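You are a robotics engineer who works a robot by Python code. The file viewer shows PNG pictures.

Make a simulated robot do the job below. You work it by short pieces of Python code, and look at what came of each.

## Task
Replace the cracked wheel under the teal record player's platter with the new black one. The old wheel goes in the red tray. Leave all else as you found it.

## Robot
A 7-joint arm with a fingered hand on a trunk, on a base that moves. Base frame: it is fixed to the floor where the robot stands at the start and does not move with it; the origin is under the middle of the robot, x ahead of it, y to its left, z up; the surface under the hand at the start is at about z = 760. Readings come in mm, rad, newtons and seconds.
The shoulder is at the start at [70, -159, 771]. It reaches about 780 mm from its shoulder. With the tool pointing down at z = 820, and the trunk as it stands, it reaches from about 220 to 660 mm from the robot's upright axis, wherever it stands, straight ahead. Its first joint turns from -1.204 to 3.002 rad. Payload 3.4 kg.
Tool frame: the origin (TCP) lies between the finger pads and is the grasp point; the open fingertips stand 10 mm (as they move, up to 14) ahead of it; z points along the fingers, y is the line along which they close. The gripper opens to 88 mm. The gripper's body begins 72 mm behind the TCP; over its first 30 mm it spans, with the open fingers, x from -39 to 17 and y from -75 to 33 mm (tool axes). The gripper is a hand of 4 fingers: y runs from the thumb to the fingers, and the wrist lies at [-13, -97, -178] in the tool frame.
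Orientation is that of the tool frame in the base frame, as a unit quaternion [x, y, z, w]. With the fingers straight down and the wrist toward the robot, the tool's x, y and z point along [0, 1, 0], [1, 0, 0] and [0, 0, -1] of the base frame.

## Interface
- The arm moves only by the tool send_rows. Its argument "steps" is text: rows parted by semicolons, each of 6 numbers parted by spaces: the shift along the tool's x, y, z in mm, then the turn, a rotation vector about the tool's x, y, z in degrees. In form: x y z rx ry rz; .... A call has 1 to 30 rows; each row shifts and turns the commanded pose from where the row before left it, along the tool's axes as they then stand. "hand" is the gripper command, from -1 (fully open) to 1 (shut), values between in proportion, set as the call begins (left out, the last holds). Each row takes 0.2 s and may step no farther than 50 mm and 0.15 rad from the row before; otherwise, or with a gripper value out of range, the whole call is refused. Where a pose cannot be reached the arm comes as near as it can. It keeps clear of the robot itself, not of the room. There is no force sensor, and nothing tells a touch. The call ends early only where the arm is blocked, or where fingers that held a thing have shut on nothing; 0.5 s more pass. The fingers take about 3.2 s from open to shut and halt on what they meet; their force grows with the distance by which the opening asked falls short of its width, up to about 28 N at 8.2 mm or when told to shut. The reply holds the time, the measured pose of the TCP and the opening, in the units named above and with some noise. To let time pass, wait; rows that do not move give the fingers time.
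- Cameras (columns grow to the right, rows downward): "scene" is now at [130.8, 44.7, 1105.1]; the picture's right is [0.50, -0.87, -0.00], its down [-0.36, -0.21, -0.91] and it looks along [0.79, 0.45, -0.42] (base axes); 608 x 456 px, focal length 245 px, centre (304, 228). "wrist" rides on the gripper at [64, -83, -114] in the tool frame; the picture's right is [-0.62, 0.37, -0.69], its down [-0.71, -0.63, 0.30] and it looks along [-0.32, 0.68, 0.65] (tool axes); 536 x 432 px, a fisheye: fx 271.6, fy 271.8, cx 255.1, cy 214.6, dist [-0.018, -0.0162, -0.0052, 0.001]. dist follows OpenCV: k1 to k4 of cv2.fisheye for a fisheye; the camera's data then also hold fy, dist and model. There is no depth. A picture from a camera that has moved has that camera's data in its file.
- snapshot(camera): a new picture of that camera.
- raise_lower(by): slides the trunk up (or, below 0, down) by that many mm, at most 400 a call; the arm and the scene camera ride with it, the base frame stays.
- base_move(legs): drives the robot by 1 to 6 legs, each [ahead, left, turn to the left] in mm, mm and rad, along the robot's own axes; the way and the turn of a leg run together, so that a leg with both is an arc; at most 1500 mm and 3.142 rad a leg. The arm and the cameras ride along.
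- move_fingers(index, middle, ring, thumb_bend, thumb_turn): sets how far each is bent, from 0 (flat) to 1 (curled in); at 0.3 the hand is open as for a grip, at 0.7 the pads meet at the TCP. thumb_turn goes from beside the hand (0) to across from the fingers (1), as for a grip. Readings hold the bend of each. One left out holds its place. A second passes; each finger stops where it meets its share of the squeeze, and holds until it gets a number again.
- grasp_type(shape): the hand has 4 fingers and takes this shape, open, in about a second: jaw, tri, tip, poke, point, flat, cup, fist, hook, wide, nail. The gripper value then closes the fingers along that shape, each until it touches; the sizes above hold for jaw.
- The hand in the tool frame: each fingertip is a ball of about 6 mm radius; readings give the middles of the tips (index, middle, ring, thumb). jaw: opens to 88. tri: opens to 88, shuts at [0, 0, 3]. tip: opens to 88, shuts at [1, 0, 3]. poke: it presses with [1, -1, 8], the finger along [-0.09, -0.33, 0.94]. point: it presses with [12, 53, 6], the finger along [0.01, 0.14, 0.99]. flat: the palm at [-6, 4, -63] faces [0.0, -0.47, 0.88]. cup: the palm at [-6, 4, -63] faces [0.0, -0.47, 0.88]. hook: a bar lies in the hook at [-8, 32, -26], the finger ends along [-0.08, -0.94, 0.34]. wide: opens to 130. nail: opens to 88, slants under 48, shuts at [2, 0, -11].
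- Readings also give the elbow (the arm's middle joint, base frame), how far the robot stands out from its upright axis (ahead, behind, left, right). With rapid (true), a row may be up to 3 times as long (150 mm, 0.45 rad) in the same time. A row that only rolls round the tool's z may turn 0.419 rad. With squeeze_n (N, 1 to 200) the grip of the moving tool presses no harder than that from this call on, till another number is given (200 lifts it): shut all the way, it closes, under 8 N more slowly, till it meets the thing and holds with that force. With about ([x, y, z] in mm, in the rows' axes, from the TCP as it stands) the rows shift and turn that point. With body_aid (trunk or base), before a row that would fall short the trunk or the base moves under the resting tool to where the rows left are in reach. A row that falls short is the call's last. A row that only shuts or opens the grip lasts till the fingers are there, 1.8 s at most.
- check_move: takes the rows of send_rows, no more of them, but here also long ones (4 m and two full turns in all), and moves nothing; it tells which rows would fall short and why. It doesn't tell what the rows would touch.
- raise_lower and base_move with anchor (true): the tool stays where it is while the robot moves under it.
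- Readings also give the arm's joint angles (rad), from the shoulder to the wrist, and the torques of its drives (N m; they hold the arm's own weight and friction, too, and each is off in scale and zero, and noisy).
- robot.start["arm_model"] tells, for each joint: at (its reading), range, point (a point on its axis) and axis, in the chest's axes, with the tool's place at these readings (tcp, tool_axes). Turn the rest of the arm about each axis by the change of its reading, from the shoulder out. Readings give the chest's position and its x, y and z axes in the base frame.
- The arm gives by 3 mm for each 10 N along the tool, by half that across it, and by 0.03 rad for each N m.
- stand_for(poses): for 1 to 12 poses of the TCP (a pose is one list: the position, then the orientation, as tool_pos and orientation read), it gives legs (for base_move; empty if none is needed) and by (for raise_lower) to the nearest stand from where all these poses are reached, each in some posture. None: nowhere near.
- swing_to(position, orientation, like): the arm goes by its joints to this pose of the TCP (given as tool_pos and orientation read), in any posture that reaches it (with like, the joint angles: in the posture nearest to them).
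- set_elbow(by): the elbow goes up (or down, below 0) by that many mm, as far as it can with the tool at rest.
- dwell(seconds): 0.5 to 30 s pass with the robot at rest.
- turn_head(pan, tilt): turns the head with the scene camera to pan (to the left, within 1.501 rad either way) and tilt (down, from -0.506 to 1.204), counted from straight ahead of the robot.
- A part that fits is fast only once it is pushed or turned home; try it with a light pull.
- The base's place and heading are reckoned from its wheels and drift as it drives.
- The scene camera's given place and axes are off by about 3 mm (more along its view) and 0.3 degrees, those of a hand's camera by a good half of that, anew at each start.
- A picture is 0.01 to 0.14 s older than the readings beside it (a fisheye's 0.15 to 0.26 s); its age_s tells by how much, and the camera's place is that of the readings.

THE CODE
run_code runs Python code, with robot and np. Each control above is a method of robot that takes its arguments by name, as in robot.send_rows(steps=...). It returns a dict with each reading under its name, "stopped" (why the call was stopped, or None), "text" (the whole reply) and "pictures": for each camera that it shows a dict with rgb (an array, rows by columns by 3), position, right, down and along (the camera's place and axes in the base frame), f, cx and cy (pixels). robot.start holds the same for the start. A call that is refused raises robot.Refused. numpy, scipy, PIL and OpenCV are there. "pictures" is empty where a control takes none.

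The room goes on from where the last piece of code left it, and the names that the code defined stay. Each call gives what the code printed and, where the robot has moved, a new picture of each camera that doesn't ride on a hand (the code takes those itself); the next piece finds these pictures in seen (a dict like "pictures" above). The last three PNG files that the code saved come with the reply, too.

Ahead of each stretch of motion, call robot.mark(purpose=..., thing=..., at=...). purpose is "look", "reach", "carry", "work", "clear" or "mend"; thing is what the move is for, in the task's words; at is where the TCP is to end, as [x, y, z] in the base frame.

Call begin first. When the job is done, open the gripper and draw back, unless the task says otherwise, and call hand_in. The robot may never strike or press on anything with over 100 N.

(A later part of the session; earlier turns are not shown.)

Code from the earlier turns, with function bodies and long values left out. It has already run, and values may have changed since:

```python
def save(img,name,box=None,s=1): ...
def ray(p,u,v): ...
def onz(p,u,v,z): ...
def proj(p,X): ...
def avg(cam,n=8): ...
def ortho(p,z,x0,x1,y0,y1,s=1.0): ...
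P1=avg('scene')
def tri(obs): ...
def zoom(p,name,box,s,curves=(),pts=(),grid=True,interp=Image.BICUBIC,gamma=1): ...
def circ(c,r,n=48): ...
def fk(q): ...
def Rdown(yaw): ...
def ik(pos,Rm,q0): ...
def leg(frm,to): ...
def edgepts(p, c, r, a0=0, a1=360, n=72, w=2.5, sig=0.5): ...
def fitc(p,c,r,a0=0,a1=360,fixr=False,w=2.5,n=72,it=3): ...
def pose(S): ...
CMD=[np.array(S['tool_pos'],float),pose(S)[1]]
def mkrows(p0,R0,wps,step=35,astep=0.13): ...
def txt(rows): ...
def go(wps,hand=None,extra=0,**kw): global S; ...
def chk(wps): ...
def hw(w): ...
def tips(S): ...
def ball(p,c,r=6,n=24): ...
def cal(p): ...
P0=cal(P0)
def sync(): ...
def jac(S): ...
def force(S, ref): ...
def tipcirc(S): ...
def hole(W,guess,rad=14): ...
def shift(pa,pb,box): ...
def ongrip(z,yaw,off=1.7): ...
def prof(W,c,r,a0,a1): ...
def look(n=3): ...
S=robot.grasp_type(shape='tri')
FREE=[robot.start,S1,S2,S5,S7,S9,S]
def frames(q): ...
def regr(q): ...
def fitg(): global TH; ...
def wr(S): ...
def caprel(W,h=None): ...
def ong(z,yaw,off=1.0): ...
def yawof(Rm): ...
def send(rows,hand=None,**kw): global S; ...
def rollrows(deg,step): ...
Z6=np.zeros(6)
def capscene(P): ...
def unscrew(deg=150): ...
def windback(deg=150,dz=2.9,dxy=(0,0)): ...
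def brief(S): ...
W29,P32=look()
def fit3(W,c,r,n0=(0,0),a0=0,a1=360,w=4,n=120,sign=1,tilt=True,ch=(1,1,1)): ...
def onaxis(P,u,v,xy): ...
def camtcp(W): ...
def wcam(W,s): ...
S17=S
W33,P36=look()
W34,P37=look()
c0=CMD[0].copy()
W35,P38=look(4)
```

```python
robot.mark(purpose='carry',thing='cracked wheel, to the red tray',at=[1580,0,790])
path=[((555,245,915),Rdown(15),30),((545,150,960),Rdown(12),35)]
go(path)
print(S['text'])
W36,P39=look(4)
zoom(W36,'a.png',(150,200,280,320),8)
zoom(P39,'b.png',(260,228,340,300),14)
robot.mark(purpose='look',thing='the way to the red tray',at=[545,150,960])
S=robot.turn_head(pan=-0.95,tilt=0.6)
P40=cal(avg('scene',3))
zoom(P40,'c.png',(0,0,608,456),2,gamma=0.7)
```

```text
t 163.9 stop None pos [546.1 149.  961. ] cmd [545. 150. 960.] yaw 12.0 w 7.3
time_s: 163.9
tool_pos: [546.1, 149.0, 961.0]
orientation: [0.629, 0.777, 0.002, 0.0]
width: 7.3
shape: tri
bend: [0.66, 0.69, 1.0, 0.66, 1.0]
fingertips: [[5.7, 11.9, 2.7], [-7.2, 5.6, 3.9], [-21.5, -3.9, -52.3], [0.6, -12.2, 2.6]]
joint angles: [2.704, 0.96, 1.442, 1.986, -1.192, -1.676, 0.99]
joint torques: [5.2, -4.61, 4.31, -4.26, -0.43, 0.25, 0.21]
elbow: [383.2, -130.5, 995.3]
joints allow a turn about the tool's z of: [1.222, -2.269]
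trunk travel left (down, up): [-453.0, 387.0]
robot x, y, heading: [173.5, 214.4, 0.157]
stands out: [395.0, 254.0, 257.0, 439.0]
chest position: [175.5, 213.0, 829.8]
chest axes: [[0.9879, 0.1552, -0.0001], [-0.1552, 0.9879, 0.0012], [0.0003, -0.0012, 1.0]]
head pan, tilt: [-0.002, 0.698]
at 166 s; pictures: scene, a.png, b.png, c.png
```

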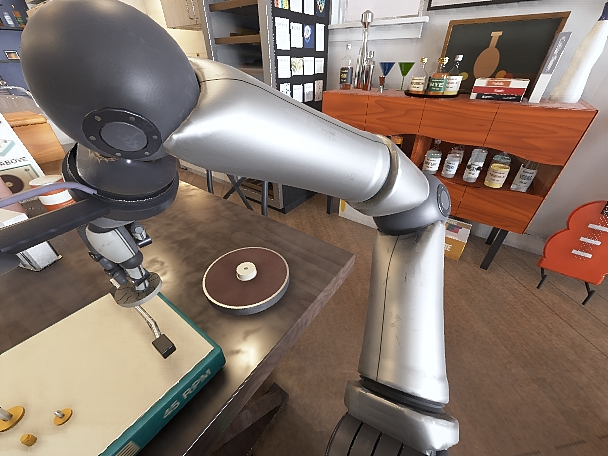

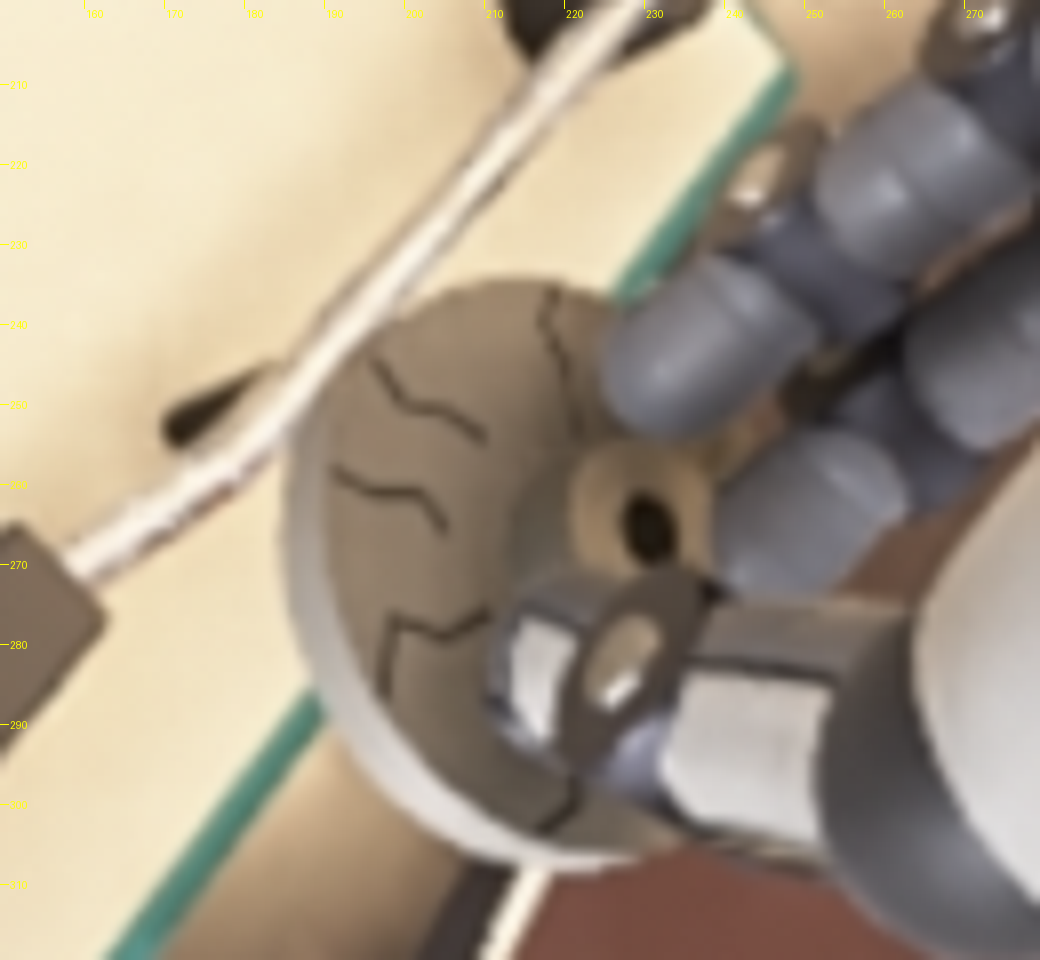

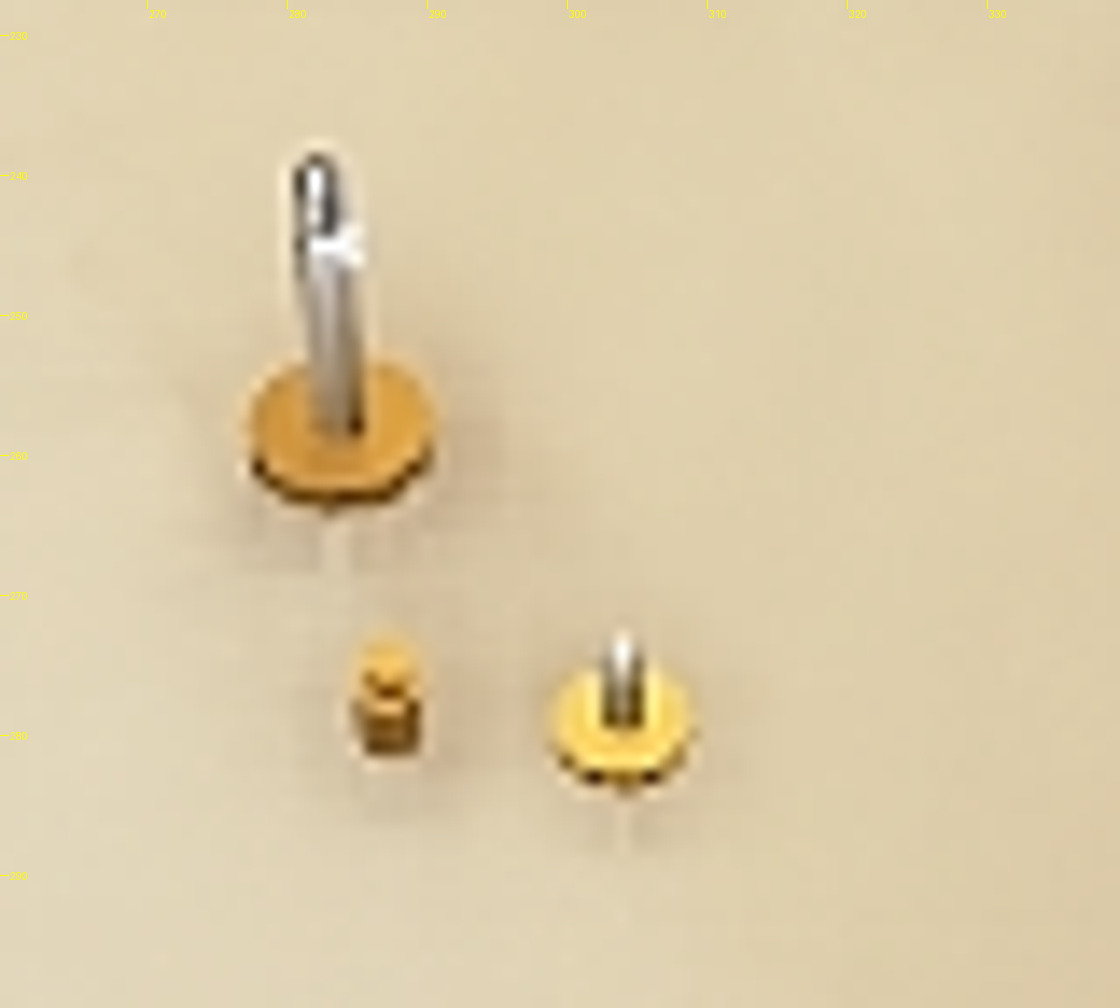

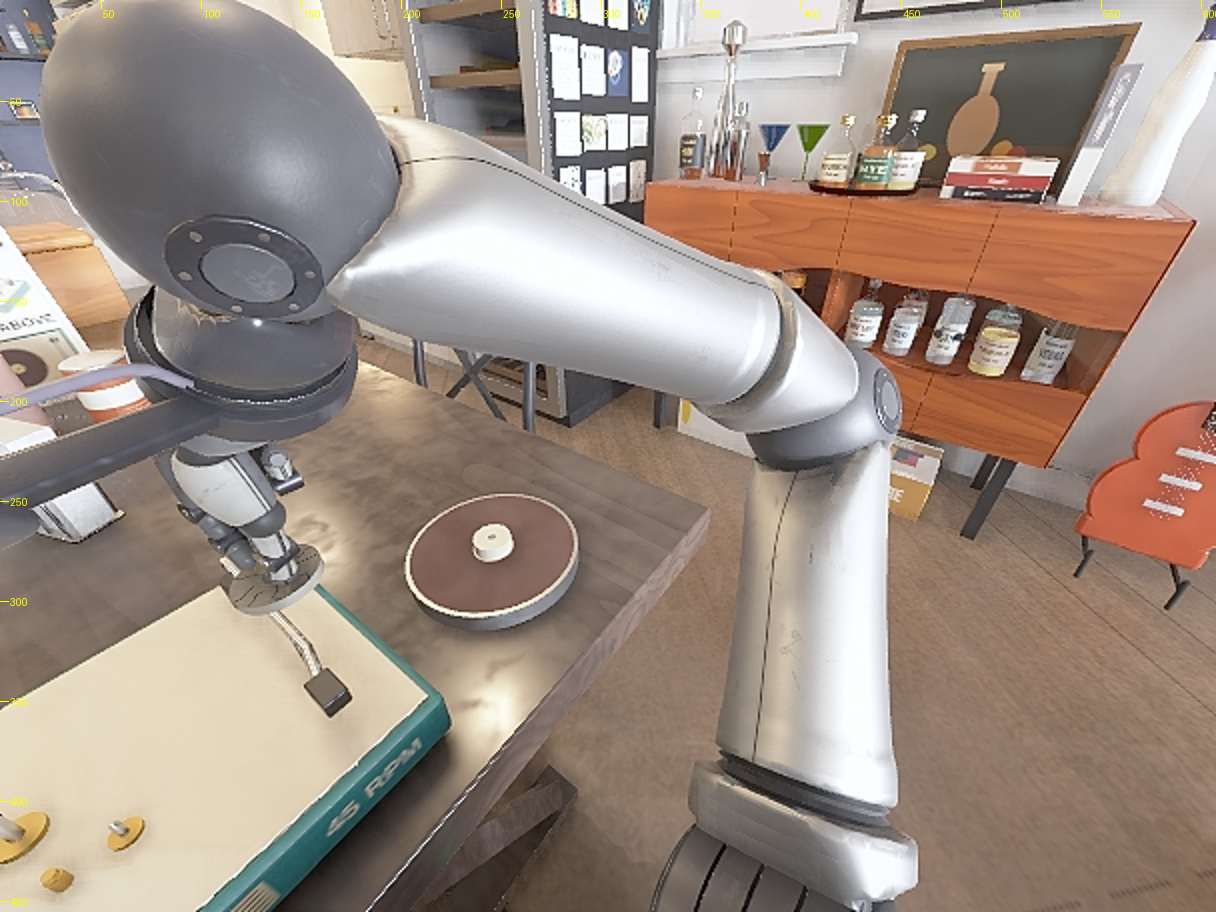

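```python
for n,(u,v) in dict(cab=(285,213),barlegL=(329,214),box=(340,216),box2=(376,228),box3=(458,260),barlegR=(484,269),sign=(538,288),sign2=(583,305)).items(): print(n,onz(P40,u,v,0))
print('table corner',onz(P40,355,254,761))
zoom(P32,'a.png',(365,50,608,250),5,gamma=0.7)
print('old wheel in hand',[ (lambda f:(pose(W35['S'])[1].T@(f[0]-pose(W35['S'])[0]),pose(W35['S'])[1].T@np.r_[f[1],0],f[2]))(fit3(W35,pose(W35['S'])[0]-[0,-2,10],21.7,a0=45,a1=200,sign=1,w=4))])
```

```text
cab [ 1747.565 -1085.959     0.   ]
barlegL [ 1452.037 -1352.197     0.   ]
box [ 1360.409 -1394.345     0.   ]
box2 [ 1032.953 -1452.525     0.   ]
box3 [  420.877 -1505.49      0.   ]
barlegR [  268.588 -1531.135     0.   ]
sign [   -9.599 -1574.838     0.   ]
sign2 [ -208.585 -1595.037     0.   ]
table corner [ 516.589 -253.916  761.   ]
old wheel in hand [(array([  43.985,  -71.589, -123.5  ]), array([ 55.377, -40.505,   0.   ]), 0.0)]
at 166 s; pictures: a.png
```

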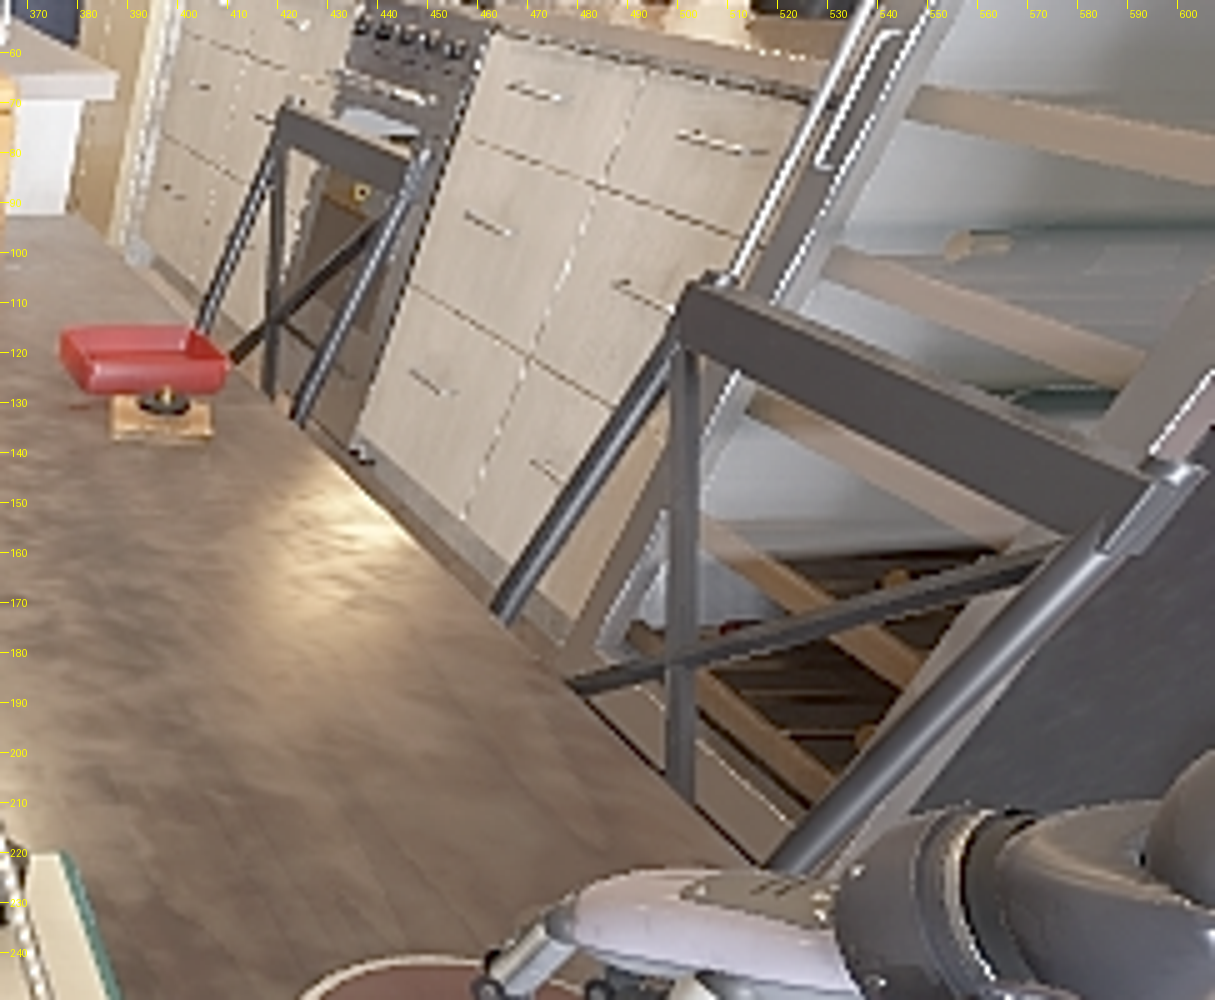

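```python
zoom(P0,'b.png',(425,130,608,300),6,gamma=0.7)
```

```text
at 166 s; pictures: b.png
```

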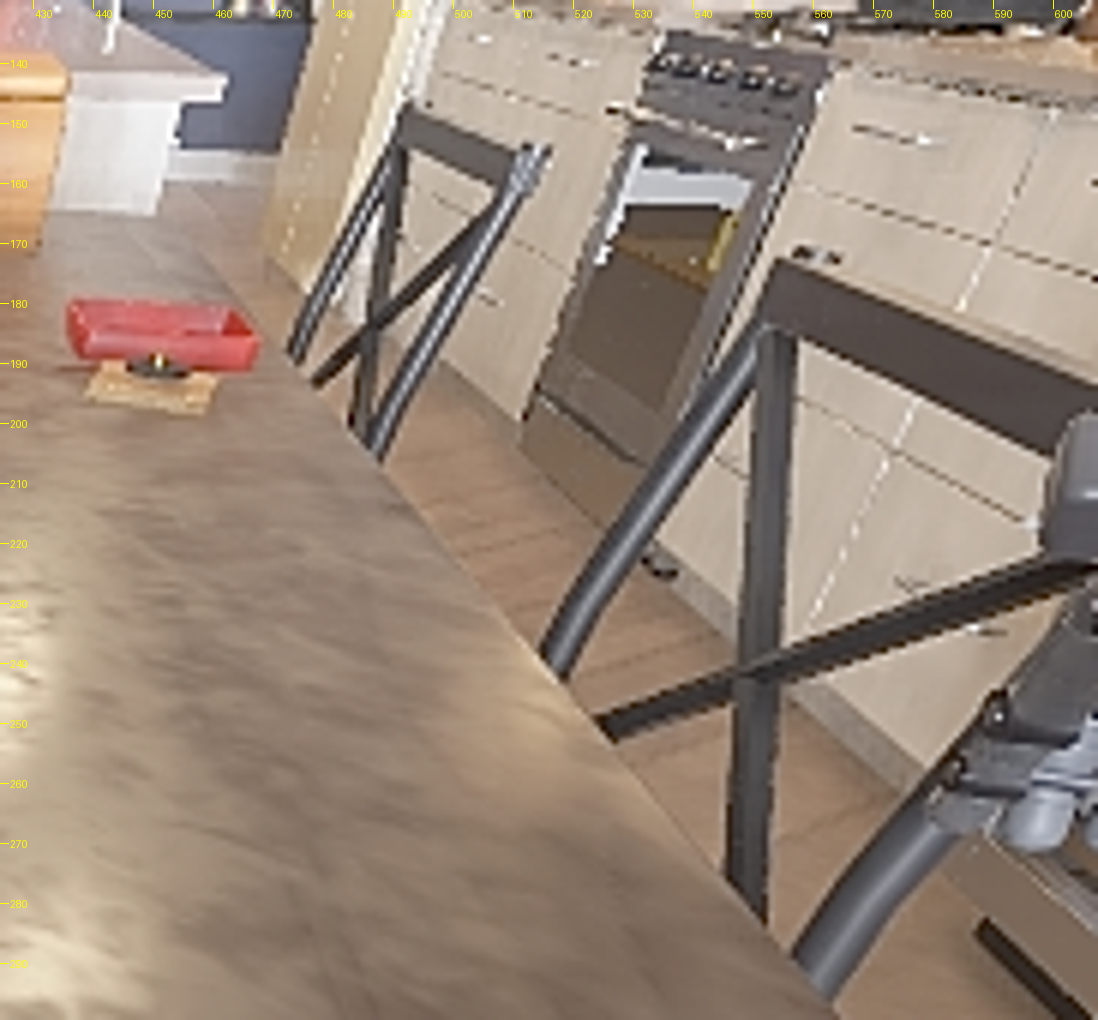

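```python
TA=0.152;Tm=np.array([[np.cos(TA),np.sin(TA)],[-np.sin(TA),np.cos(TA)]])
def tb(X): return np.r_[Tm@np.array(X[:2]),X[2:]].round()
def bt(a,b): return Tm.T@np.array([a,b])
for n,o in dict(c1far=[(P0,559,171.5),(P32,507,104.5)],c2near=[(P0,513,154),(P32,449,79)],c2far=[(P0,493,146.5),(P32,423,69.5)],wheel=[(P0,450.8,190.8),(P32,397.3,130)],trayFR=[(P0,467.3,186.5),(P32,410,121.7)],trayBL=[(P0,435.7,179.3),(P32,377,115)],c1near=[(P32,600,143.5),(P1,277,112)]).items():
    X,e=tri(o);print(n,X.round(),tb(X),e)
for n,X in dict(corner=(517,-254),cab=(1748,-1086),cabfar=(2315,-974),bar=(1452,-1352),bar2=(269,-1531),leg=(932,-326),me=(173.5,214.4),foot=(644,-109)).items(): print(n,tb(X))
print('wheel',tb(onz(P32,397.3,130,770)),'tray',tb(onz(P32,394,122,785)),tb(onz(P32,390,115,785)))
```

```text
c1far [1283. -295.  930.] [1223. -485.  930.] [[-0.3, 0.4], [0.3, -0.4]]
c2near [1715. -233.  933.] [1660. -490.  933.] [[0.1, -0.2], [-0.1, 0.2]]
c2far [2011. -179.  934.] [1961. -481.  934.] [[-0.1, 0.3], [0.1, -0.3]]
wheel [1448.   -3.  780.] [1431. -222.  780.] [[-0.2, 0.3], [0.2, -0.4]]
trayFR [1551.  -71.  786.] [1523. -305.  786.] [[-0.1, 0.2], [0.1, -0.2]]
trayBL [1619.   73.  790.] [1612. -173.  790.] [[-0.1, 0.1], [0.1, -0.1]]
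c1near [ 884. -283.  958.] [ 831. -414.  958.] [[3.5, -3.3], [-0.4, 2.5]]
corner [ 473. -329.]
cab [ 1563. -1338.]
cabfar [ 2141. -1313.]
bar [ 1231. -1556.]
bar2 [   34. -1554.]
leg [ 872. -463.]
me [204. 186.]
foot [ 620. -205.]
wheel [1455. -231.  770.] tray [1518. -231.  785.] [1628. -241.  785.]
at 166 s; pictures: none, as the robot has not moved
```

```python
robot.mark(purpose='carry',thing='cracked wheel, to the red tray',at=[1588,2,790])
S=robot.raise_lower(by=100)
S=robot.set_elbow(by=70);print(S['elbow'],S['stands out'],S['width'])
def st(a,b,h): return [*bt(a,b),TA+h]
HOME=list(S['robot x, y, heading'])
way=[HOME,st(150,-400,0),st(590,-840,np.pi/2)]
legs=[leg(way[i],way[i+1]) for i in range(len(way)-1)];print(legs)
S=robot.base_move(legs=legs);print(S['text'])
W37,P41=look(2)
zoom(P41,'a.png',(0,0,608,456),2,gamma=0.7)
zoom(W37,'b.png',(0,0,536,432),2)
```

```text
[356.6, -128.5, 1112.2] [394.0, 254.0, 257.0, 439.0] 7.1
[[-55.4270713984391, -585.5213209109496, -0.0050000000000000044], [3.7715777950764716e-14, -691.1503837897546, 1.5707963267948966]]
time_s: 175.5
tool_pos: [771.3, -365.7, 1060.5]
orientation: [-0.113, 0.994, 0.001, 0.0]
width: 7.6
shape: tri
bend: [0.66, 0.7, 1.0, 0.66, 1.0]
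fingertips: [[5.7, 11.9, 2.7], [-7.1, 5.0, 2.6], [-21.5, -3.9, -52.3], [0.6, -12.2, 2.6]]
joint angles: [2.896, 0.93, 1.213, 1.99, -1.117, -1.571, 0.948]
joint torques: [4.43, -4.31, 4.28, -4.15, -0.5, 0.3, 0.18]
elbow: [1054.2, -549.6, 1113.4]
trunk travel left (down, up): [-554.0, 286.0]
robot x, y, heading: [714.8, -734.9, 1.739]
stands out: [395.0, 251.0, 242.0, 439.0]
chest position: [713.6, -736.2, 931.5]
chest axes: [[-0.1693, 0.9856, 0.0001], [-0.9856, -0.1693, 0.0009], [0.0009, 0.0, 1.0]]
head pan, tilt: [-0.948, 0.6]
cut short: leg 2
at 175 s; pictures: scene, a.png, b.png
```

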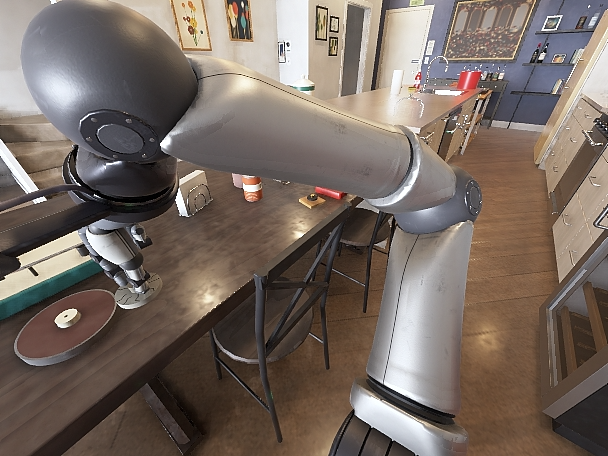

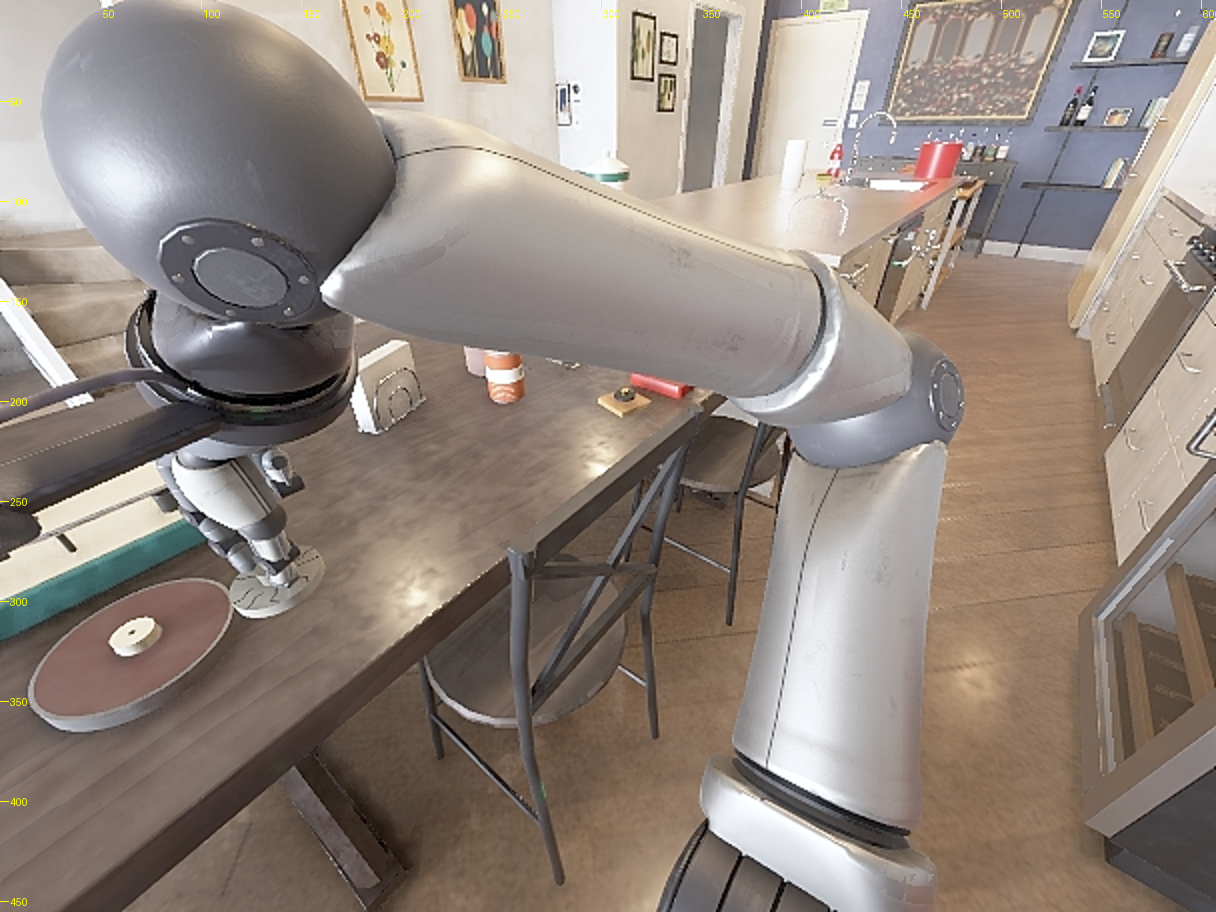

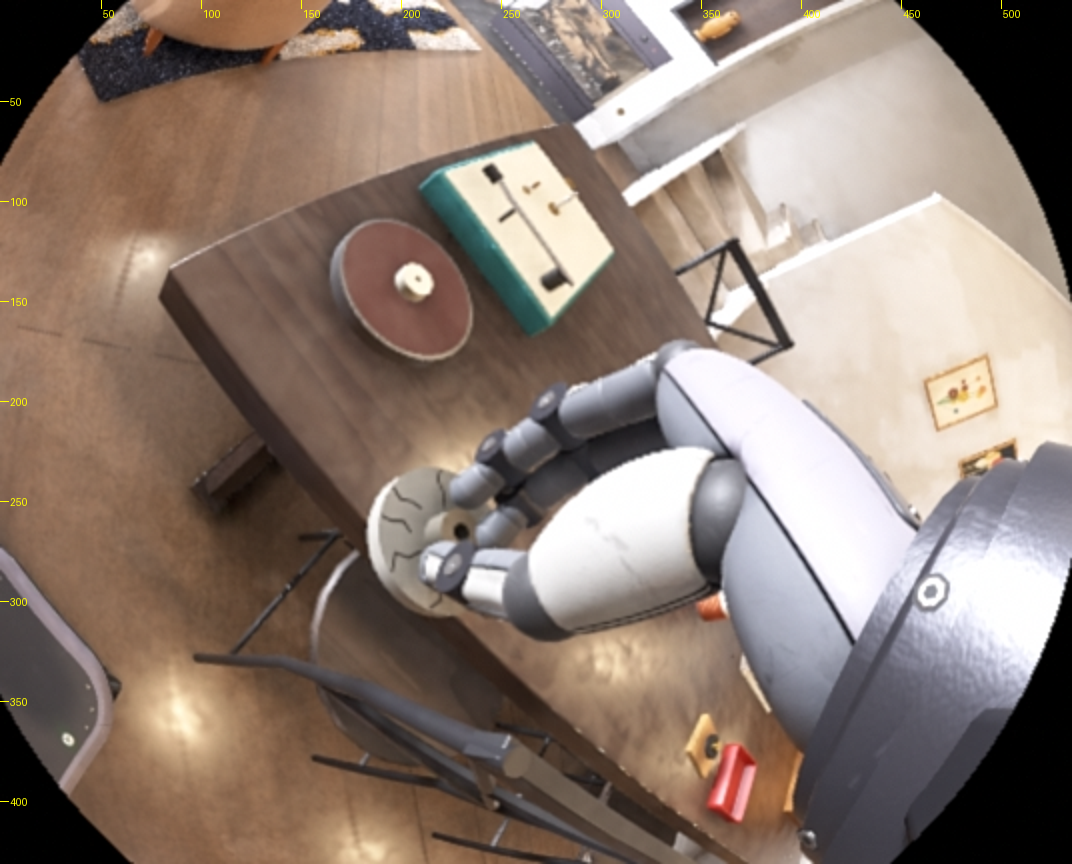

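```python
print(S['stopped'],tb(S['robot x, y, heading'][:2]))
for n,(u,v) in dict(leg1=(280.5,441),leg2=(327.5,369),leg3=(365,312),cab=(553,428)).items(): print(n,tb(onz(P41,u,v,0)))
print('wheel',tb(onz(P41,312.5,197.5,775)),'platter',tb(onz(P41,67,315,796)),tb((633.8,-24)))
X,e=tri([(P41,312.5,197.5),(P32,397.3,130),(P0,450.8,190.8)]);print(tb(X),e)
X,e=tri([(P41,260,274),(P32,600,143.5)]);print('chair top',tb(X),e)
zoom(P41,'a.png',(285,175,355,220),15)
```

```text
None [ 595. -835.]
leg1 [ 873. -465.    0.]
leg2 [1218. -469.    0.]
leg3 [1631. -474.    0.]
cab [ 1573. -1336.     0.]
wheel [1423. -217.  775.] platter [ 628. -128.  796.] [ 623. -120.]
[1419. -220.  781.] [[0.0, -0.8], [0.5, 0.2], [-0.4, 0.6]]
chair top [ 880. -476.  929.] [[0.3, -1.8], [0.6, 1.4]]
at 175 s; pictures: a.png
```

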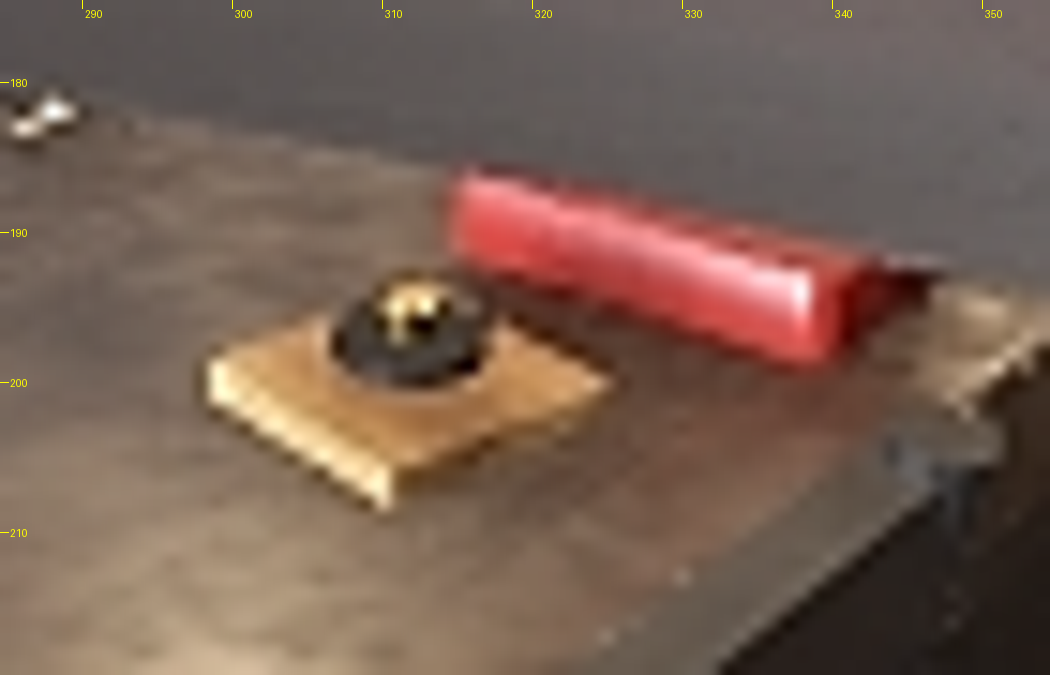

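```python
S=robot.base_move(legs=[leg(S['robot x, y, heading'],st(1400,-752,np.pi/2))]);print(S['stopped'],S['text'][-60:],tb(S['robot x, y, heading'][:2]),S['robot x, y, heading'])
Pa=cal(avg('scene',2))
S=robot.turn_head(pan=-0.05,tilt=0.85)
CMD[0],CMD[1]=pose(S);brief(S);print(tb(S['tool_pos']),S['joint angles'])
W38,P42=look(3)
zoom(P42,'a.png',(240,150,440,300),6)
zoom(W38,'b.png',(0,0,536,432),2)
```

```text
None .0009], [0.0009, 0.0002, 1.0]]
head pan, tilt: [-0.948, 0.6] [1404. -757.] [1502.7, -535.6, 1.745]
t 181.5 stop None pos [1562.8 -162.7 1059.4] cmd [1562.8 -162.7 1059.4] yaw 103.0 w 9.3
[1520. -397. 1059.] [2.896, 0.932, 1.213, 1.99, -1.117, -1.573, 0.948]
at 182 s; pictures: scene, a.png, b.png
```

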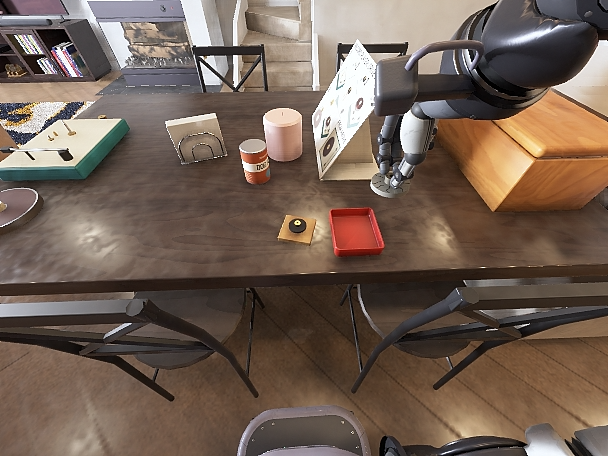

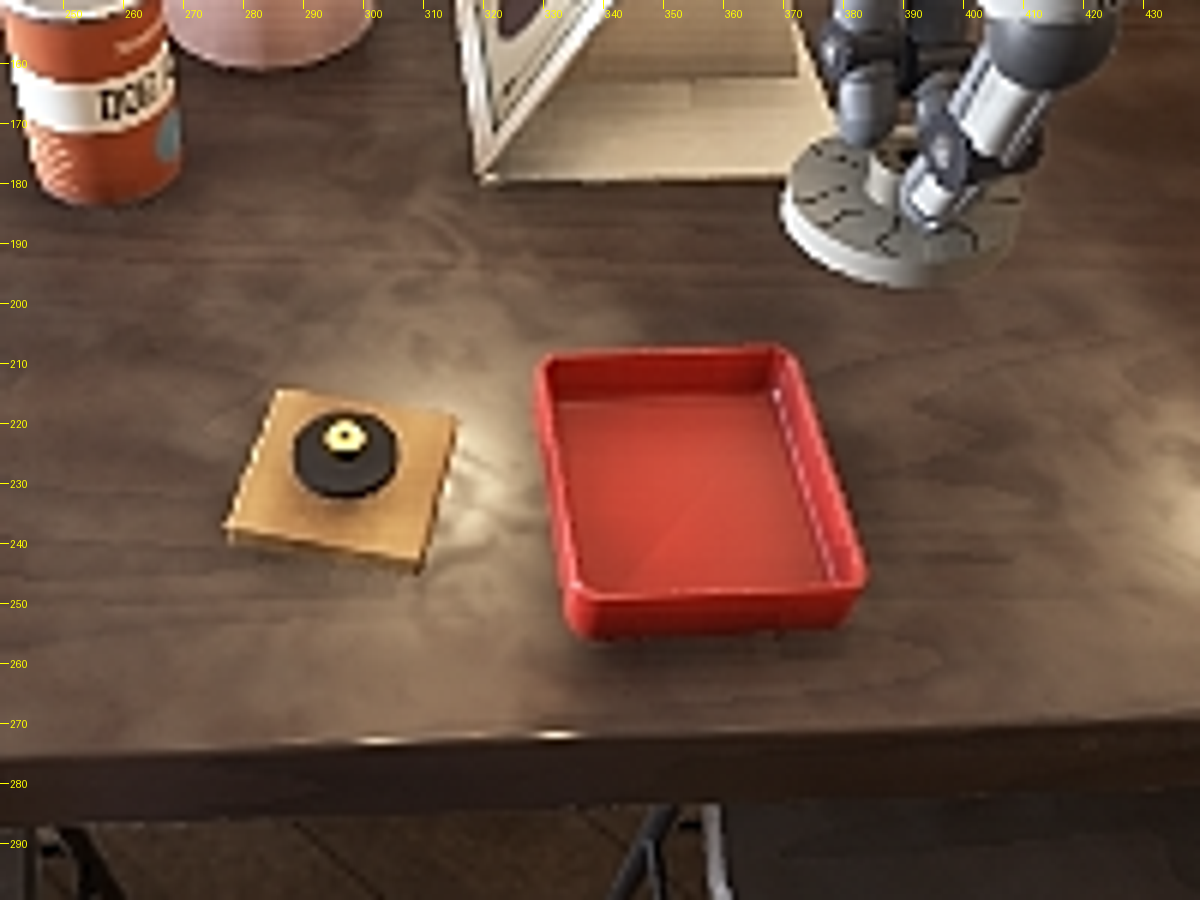

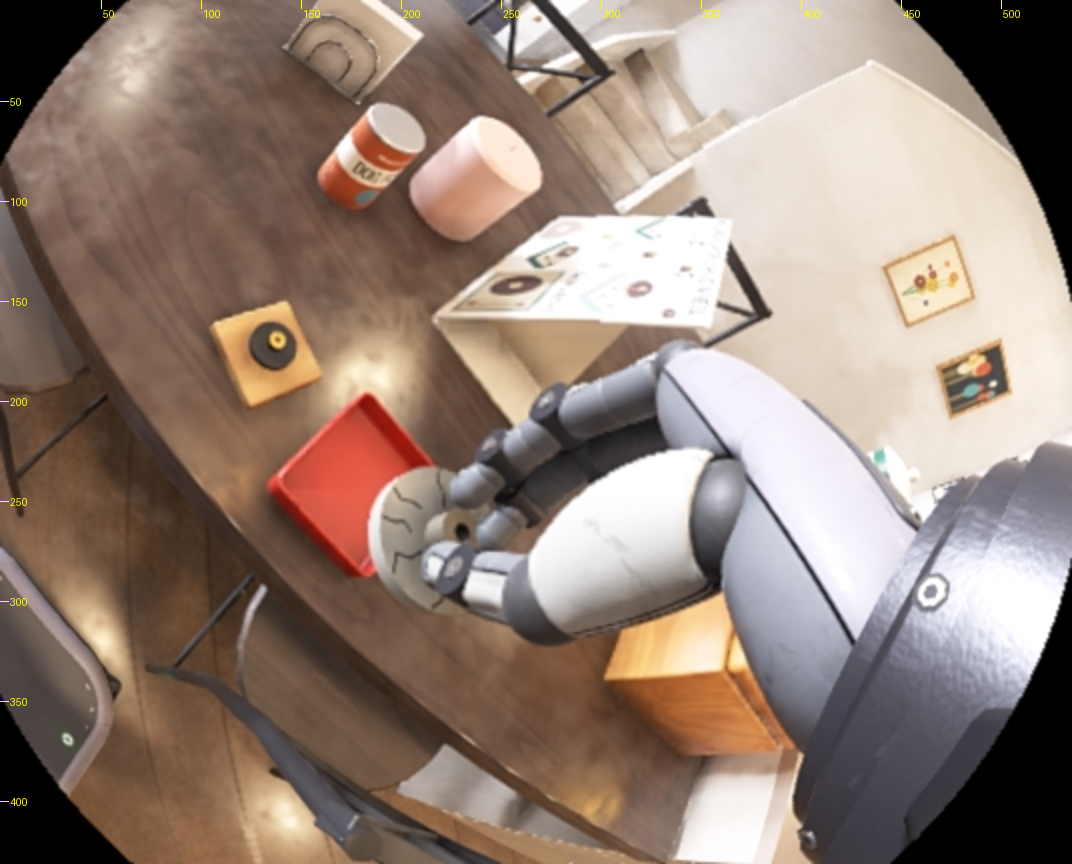

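```python
NW,e=tri([(P42,296.9,221.9),(W38,138.3,169.8)]);print('hub top',NW,e)
c1,e1=tri([(P42,329.5,209),(W38,183,196.5)]);c2,e2=tri([(P42,333.5,249),(W38,135,243)]);print(c1,e1,c2,e2)
print('stand',tri([(P42,286,214),(W38,143.5,150.5)]),tri([(P42,315.5,218.7),(W38,160.5,189)]))
rim=np.array([onz(P42,u,v,788) for u,v in ((329.5,209),(371,207),(384,247),(333.5,249))]);print(rim,rim.mean(0))
TC=rim.mean(0)[:2]
RT=Rdown(108)
robot.mark(purpose='carry',thing='cracked wheel, into the red tray',at=[float(TC[0]),float(TC[1]),782])
path=[((TC[0],TC[1]-50,960),Rdown(106),45),((*TC,860),RT,40)]
chk(path+[((*TC,782),RT)]);go(path);print(tb(S['elbow']),S['joint angles']);S21=S
W39,P43=look(3)
zoom(W39,'a.png',(0,0,536,432),2)
u=proj(W39,NW);zoom(W39,'b.png',(u[0]-50,u[1]-45,u[0]+40,u[1]+45),10)
```

```text
hub top [1428.382  -18.146  804.054] [[-0.0, -0.0], [0.0, 0.0]]
[1503.057   26.046  811.249] [[0.4, 0.2], [-0.1, -0.6]] [1519.648  -93.456  811.798] [[1.6, 0.5], [-0.9, -2.3]]
stand (array([1393.5  ,   27.478,  780.118]), [[-0.0, 0.0], [-0.0, 0.0]]) (array([1471.093,    9.69 ,  790.323]), [[0.3, 0.2], [-0.1, -0.5]])
[[1502.701   50.615  788.   ]
 [1608.438   70.54   788.   ]
 [1629.346  -56.047  788.   ]
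 [1517.76   -74.864  788.   ]] [1564.561   -2.439  788.   ]
10 every row is in reach
fingertips at the last pose, as now bent (base frame): [[1556.0, 8.0, 779.0], [1571.0, 5.0, 779.0], [1587.0, 1.0, 834.0], [1568.0, -14.0, 780.0]]
t 183.5 stop None pos [1565.8   -0.1  858.6] cmd [1564.6   -2.4  860. ] yaw 107.9 w 7.3
[1780. -541. 1039.] [2.335, 0.988, 1.009, 1.967, -1.639, -1.049, 0.852]
at 184 s; pictures: scene, a.png, b.png
```

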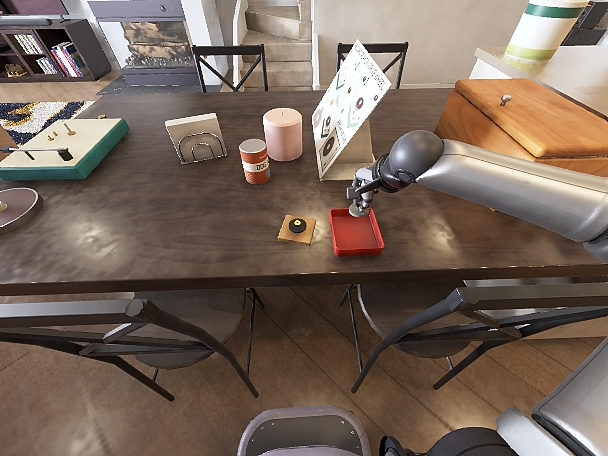

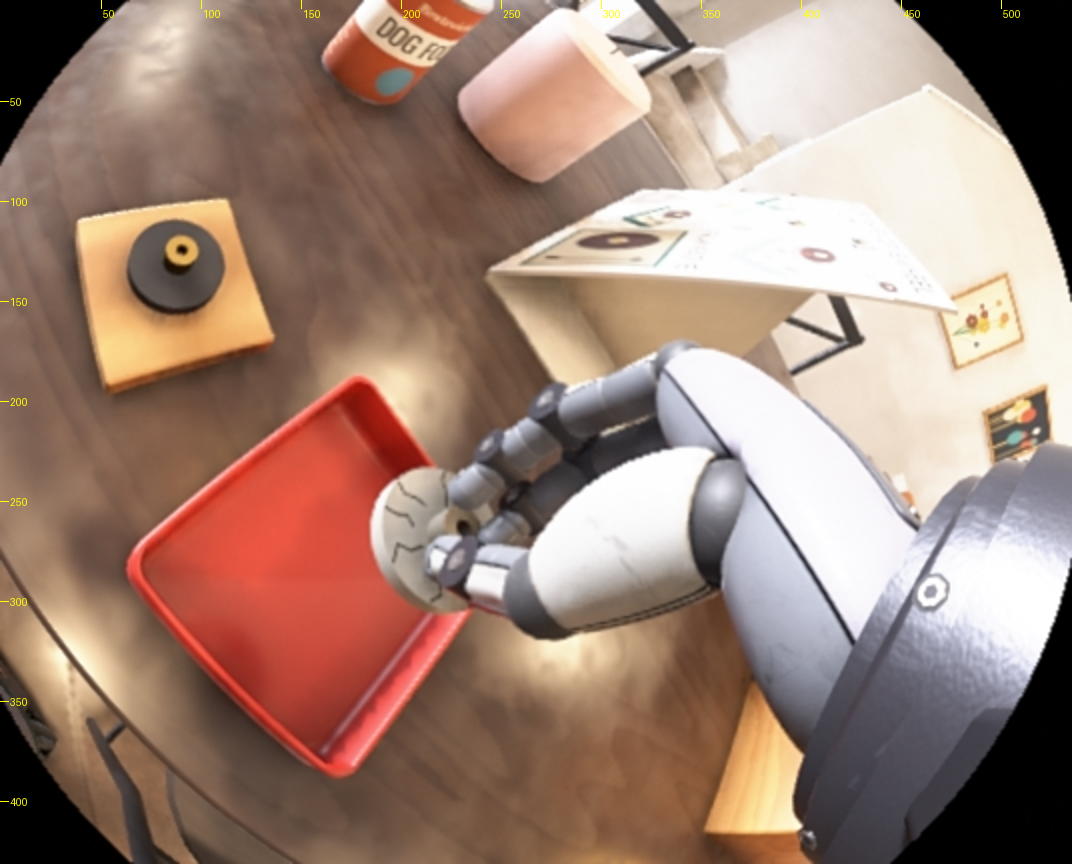

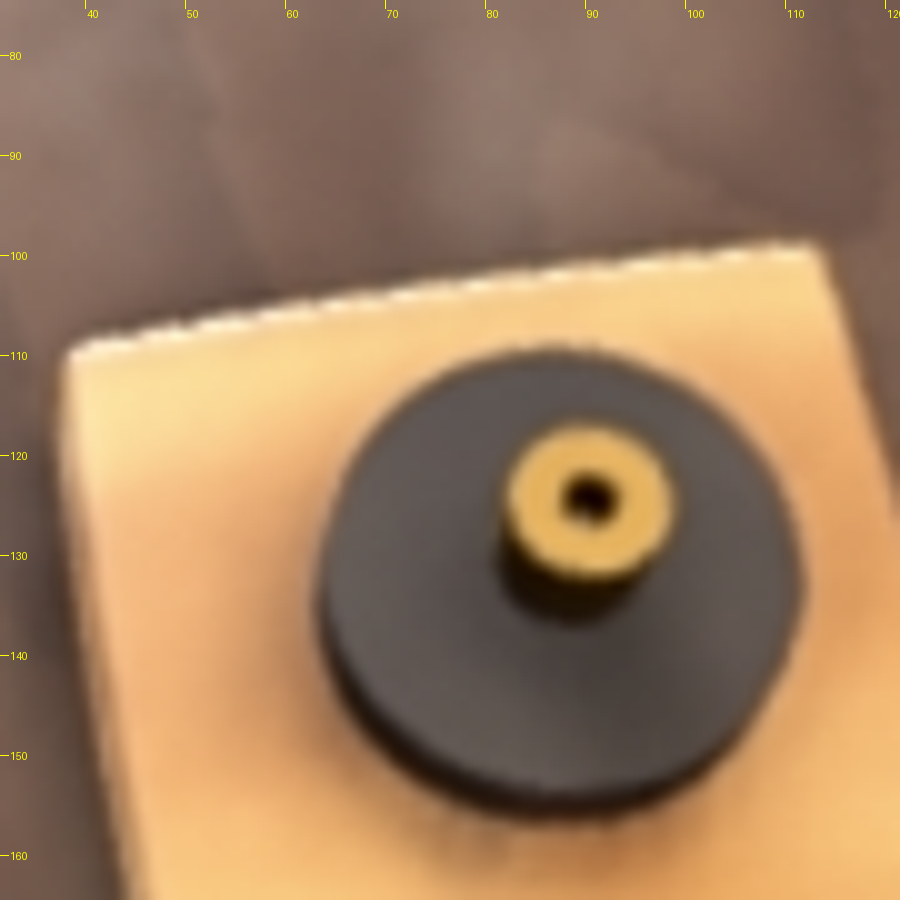

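```python
print('hub top',tri([(P42,296.9,221.9),(W38,138.3,169.8),(W39,90.5,124.4)]),tri([(W38,138.3,169.8),(W39,90.5,124.4)]))
print('stand',tri([(P42,286,214),(W38,143.5,150.5),(W39,113,99)]))
print('rim',tri([(P42,329.5,209),(W38,183,196.5),(W39,179.5,188)]))
print(fit3(W39,(1428,-8,785),21.7,a0=110,a1=290,sign=1,tilt=False,w=8))
S=robot.set_elbow(by=90);print(tb(S['elbow']),S['joint angles']);S21=S
go([((*TC,815),RT,25),((*TC,790),RT,12)]);print(tb(S['elbow']),wr(S));S22=S
W40,P44=look(2)
zoom(W40,'a.png',(0,0,536,432),2)
```

```text
hub top (array([1425.992,   -7.829,  791.211]), [[-0.3, 0.4], [1.2, 0.0], [-1.1, -0.1]]) (array([1422.94 ,   -4.528,  784.369]), [[0.3, -0.4], [-0.7, 0.8]])
stand (array([1391.217,   35.259,  770.973]), [[-0.2, 0.3], [0.7, 0.1], [-0.4, -0.3]])
rim (array([1503.567,   38.468,  797.976]), [[0.4, 0.6], [1.1, -0.6], [-1.7, -1.0]])
(array([1435.4 ,  -13.2 ,  795.94]), array([0., 0.]), 0.21)
[1734. -565. 1123.] [2.723, 0.7, 0.473, 1.965, -1.351, -0.686, 0.81]
t 186.3 stop None pos [1564.    -1.6  790.3] cmd [1564.6   -2.4  790. ] yaw 108.2 w 8.5
[1714. -540. 1122.] [ 0.917 -2.055  1.303 -0.001 -0.009  0.008]
at 186 s; pictures: scene, a.png
```

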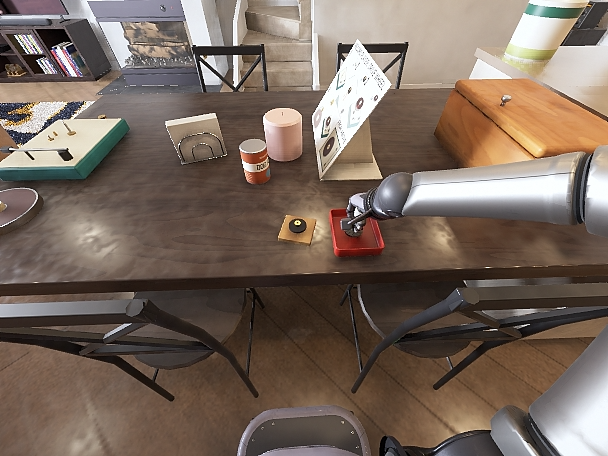

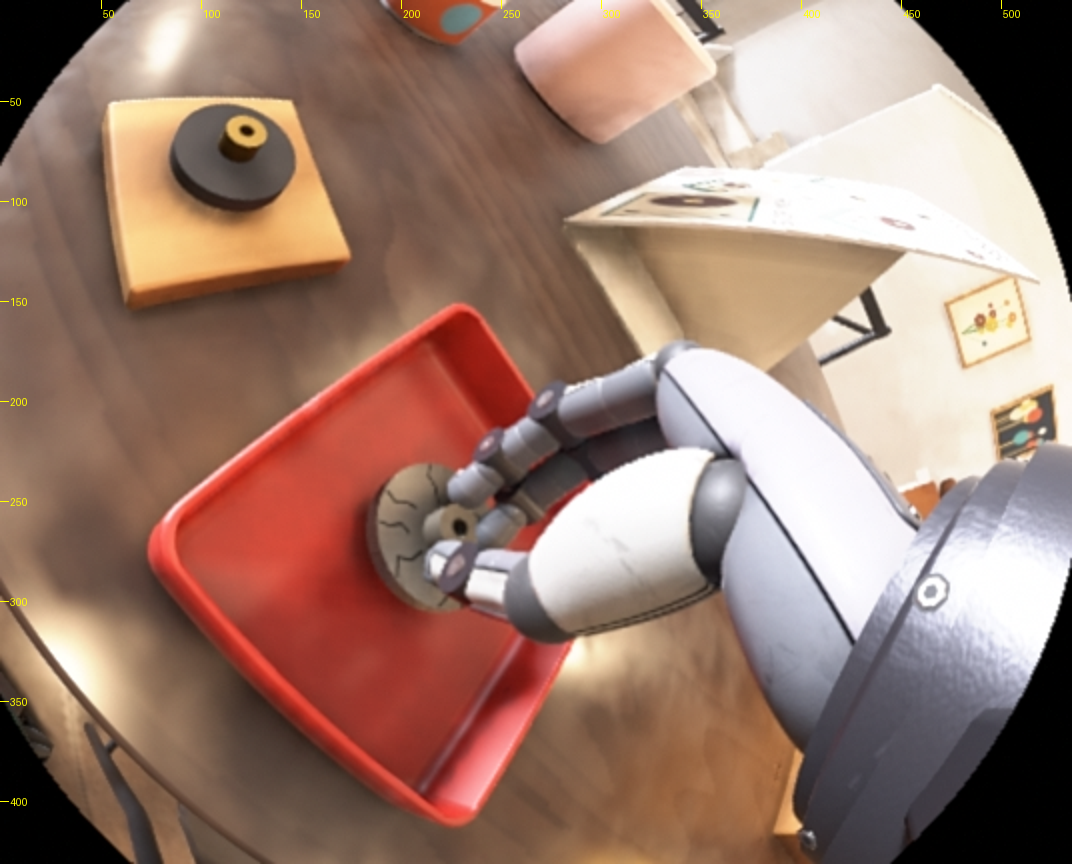

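```python
print('hub top',tri([(W38,138.3,169.8),(W39,90.5,124.4),(W40,123.3,64.8)]),tri([(W39,90.5,124.4),(W40,123.3,64.8),(P42,296.9,221.9)]))
go([((*TC,783),RT,4)]);F=force(S,S22);print(F);n=0
while F[2]<1.5 and n<3:
    go([(CMD[0]+[0,0,-2],None,4)]);F=force(S,S22);print(F);n+=1
W41,_=look(2)
zoom(W41,'a.png',(150,200,280,320),6)
```

```text
hub top (array([1423.875,   -5.768,  787.055]), [[0.6, -0.4], [-0.9, 0.2], [-0.6, 0.7]]) (array([1426.526,   -7.241,  791.156]), [[-0.3, 0.3], [1.3, -0.7], [-0.0, 0.2]])
t 187.2 stop None pos [1564.6   -1.2  782.2] cmd [1564.6   -2.4  783. ] yaw 108.1 w 6.1
[-0.106  1.581 -0.493 -0.012  0.021  0.005]
t 187.8 stop None pos [1565.5   -2.4  781.5] cmd [1564.6   -2.4  781. ] yaw 108.1 w 5.9
[ 0.159  0.867  1.063 -0.039  0.013 -0.008]
t 188.5 stop None pos [1564.9   -1.   780.7] cmd [1564.6   -2.4  779. ] yaw 108.1 w 5.1
[-0.984  3.346 -0.041  0.012  0.005 -0.023]
t 189.1 stop None pos [1564.9   -1.   780.4] cmd [1564.6   -2.4  777. ] yaw 108.1 w 5.7
[ 1.485 -0.167  5.297  0.01   0.014  0.006]
at 189 s; pictures: scene, a.png
```

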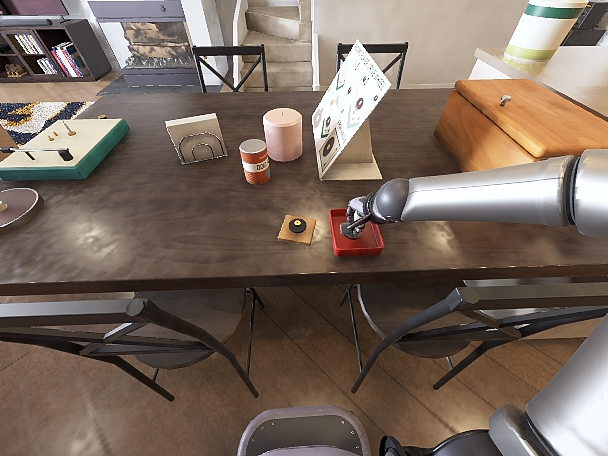

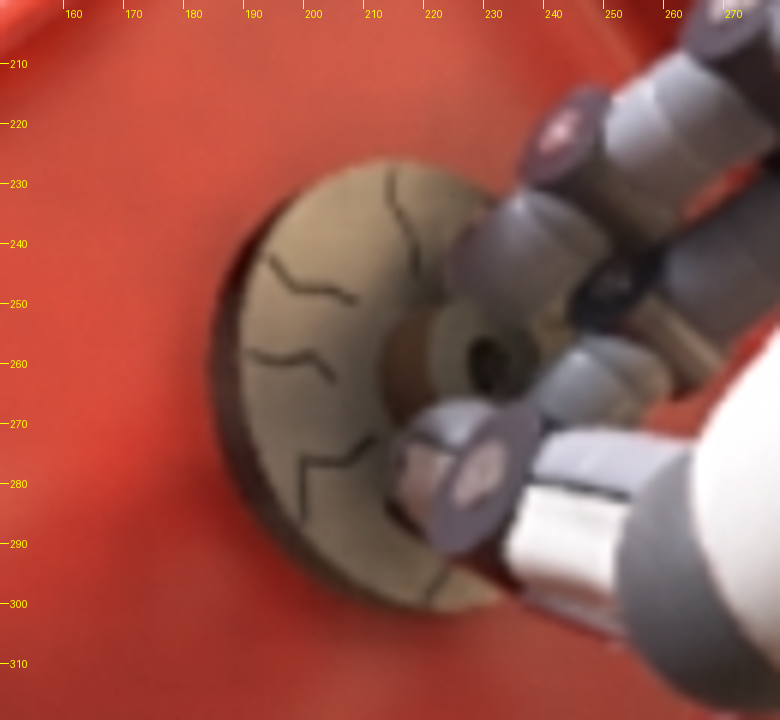

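```python
robot.mark(purpose='clear',thing='cracked wheel',at=[1560,-2,820])
go([(CMD[0]+[0,0,4],None,2)],hand=hw(40),extra=1)
robot.mark(purpose='reach',thing='new black wheel',at=[1425,-6,784])
RN=Rdown(118)
go([((1562,-2,815),RT,18),((1520,-4,835),Rdown(111)),((1445,-6,830),Rdown(116)),((1425,-6,812),RN,15)],hand=hw(56))
print(tb(S['elbow']));FREE.append(S);fitg();S23=S
W42,P45=look(4)
zoom(W42,'a.png',(130,190,290,350),7)
zoom(P45,'b.png',(260,170,400,270),8)
u=proj(W40,(1425,-6,780));zoom(W40,'c.png',(u[0]-70,u[1]-40,u[0]+70,u[1]+75),8,gamma=0.7)
```

```text
t 190.2 stop None pos [1564.7   -1.3  780.7] cmd [1564.6   -2.4  781. ] yaw 108.1 w 36.2
t 192.6 stop None pos [1425.9   -7.5  810.6] cmd [1425.   -6.  812.] yaw 118.1 w 55.0
[1635. -495. 1128.]
at 193 s; pictures: scene, a.png, b.png, c.png
```

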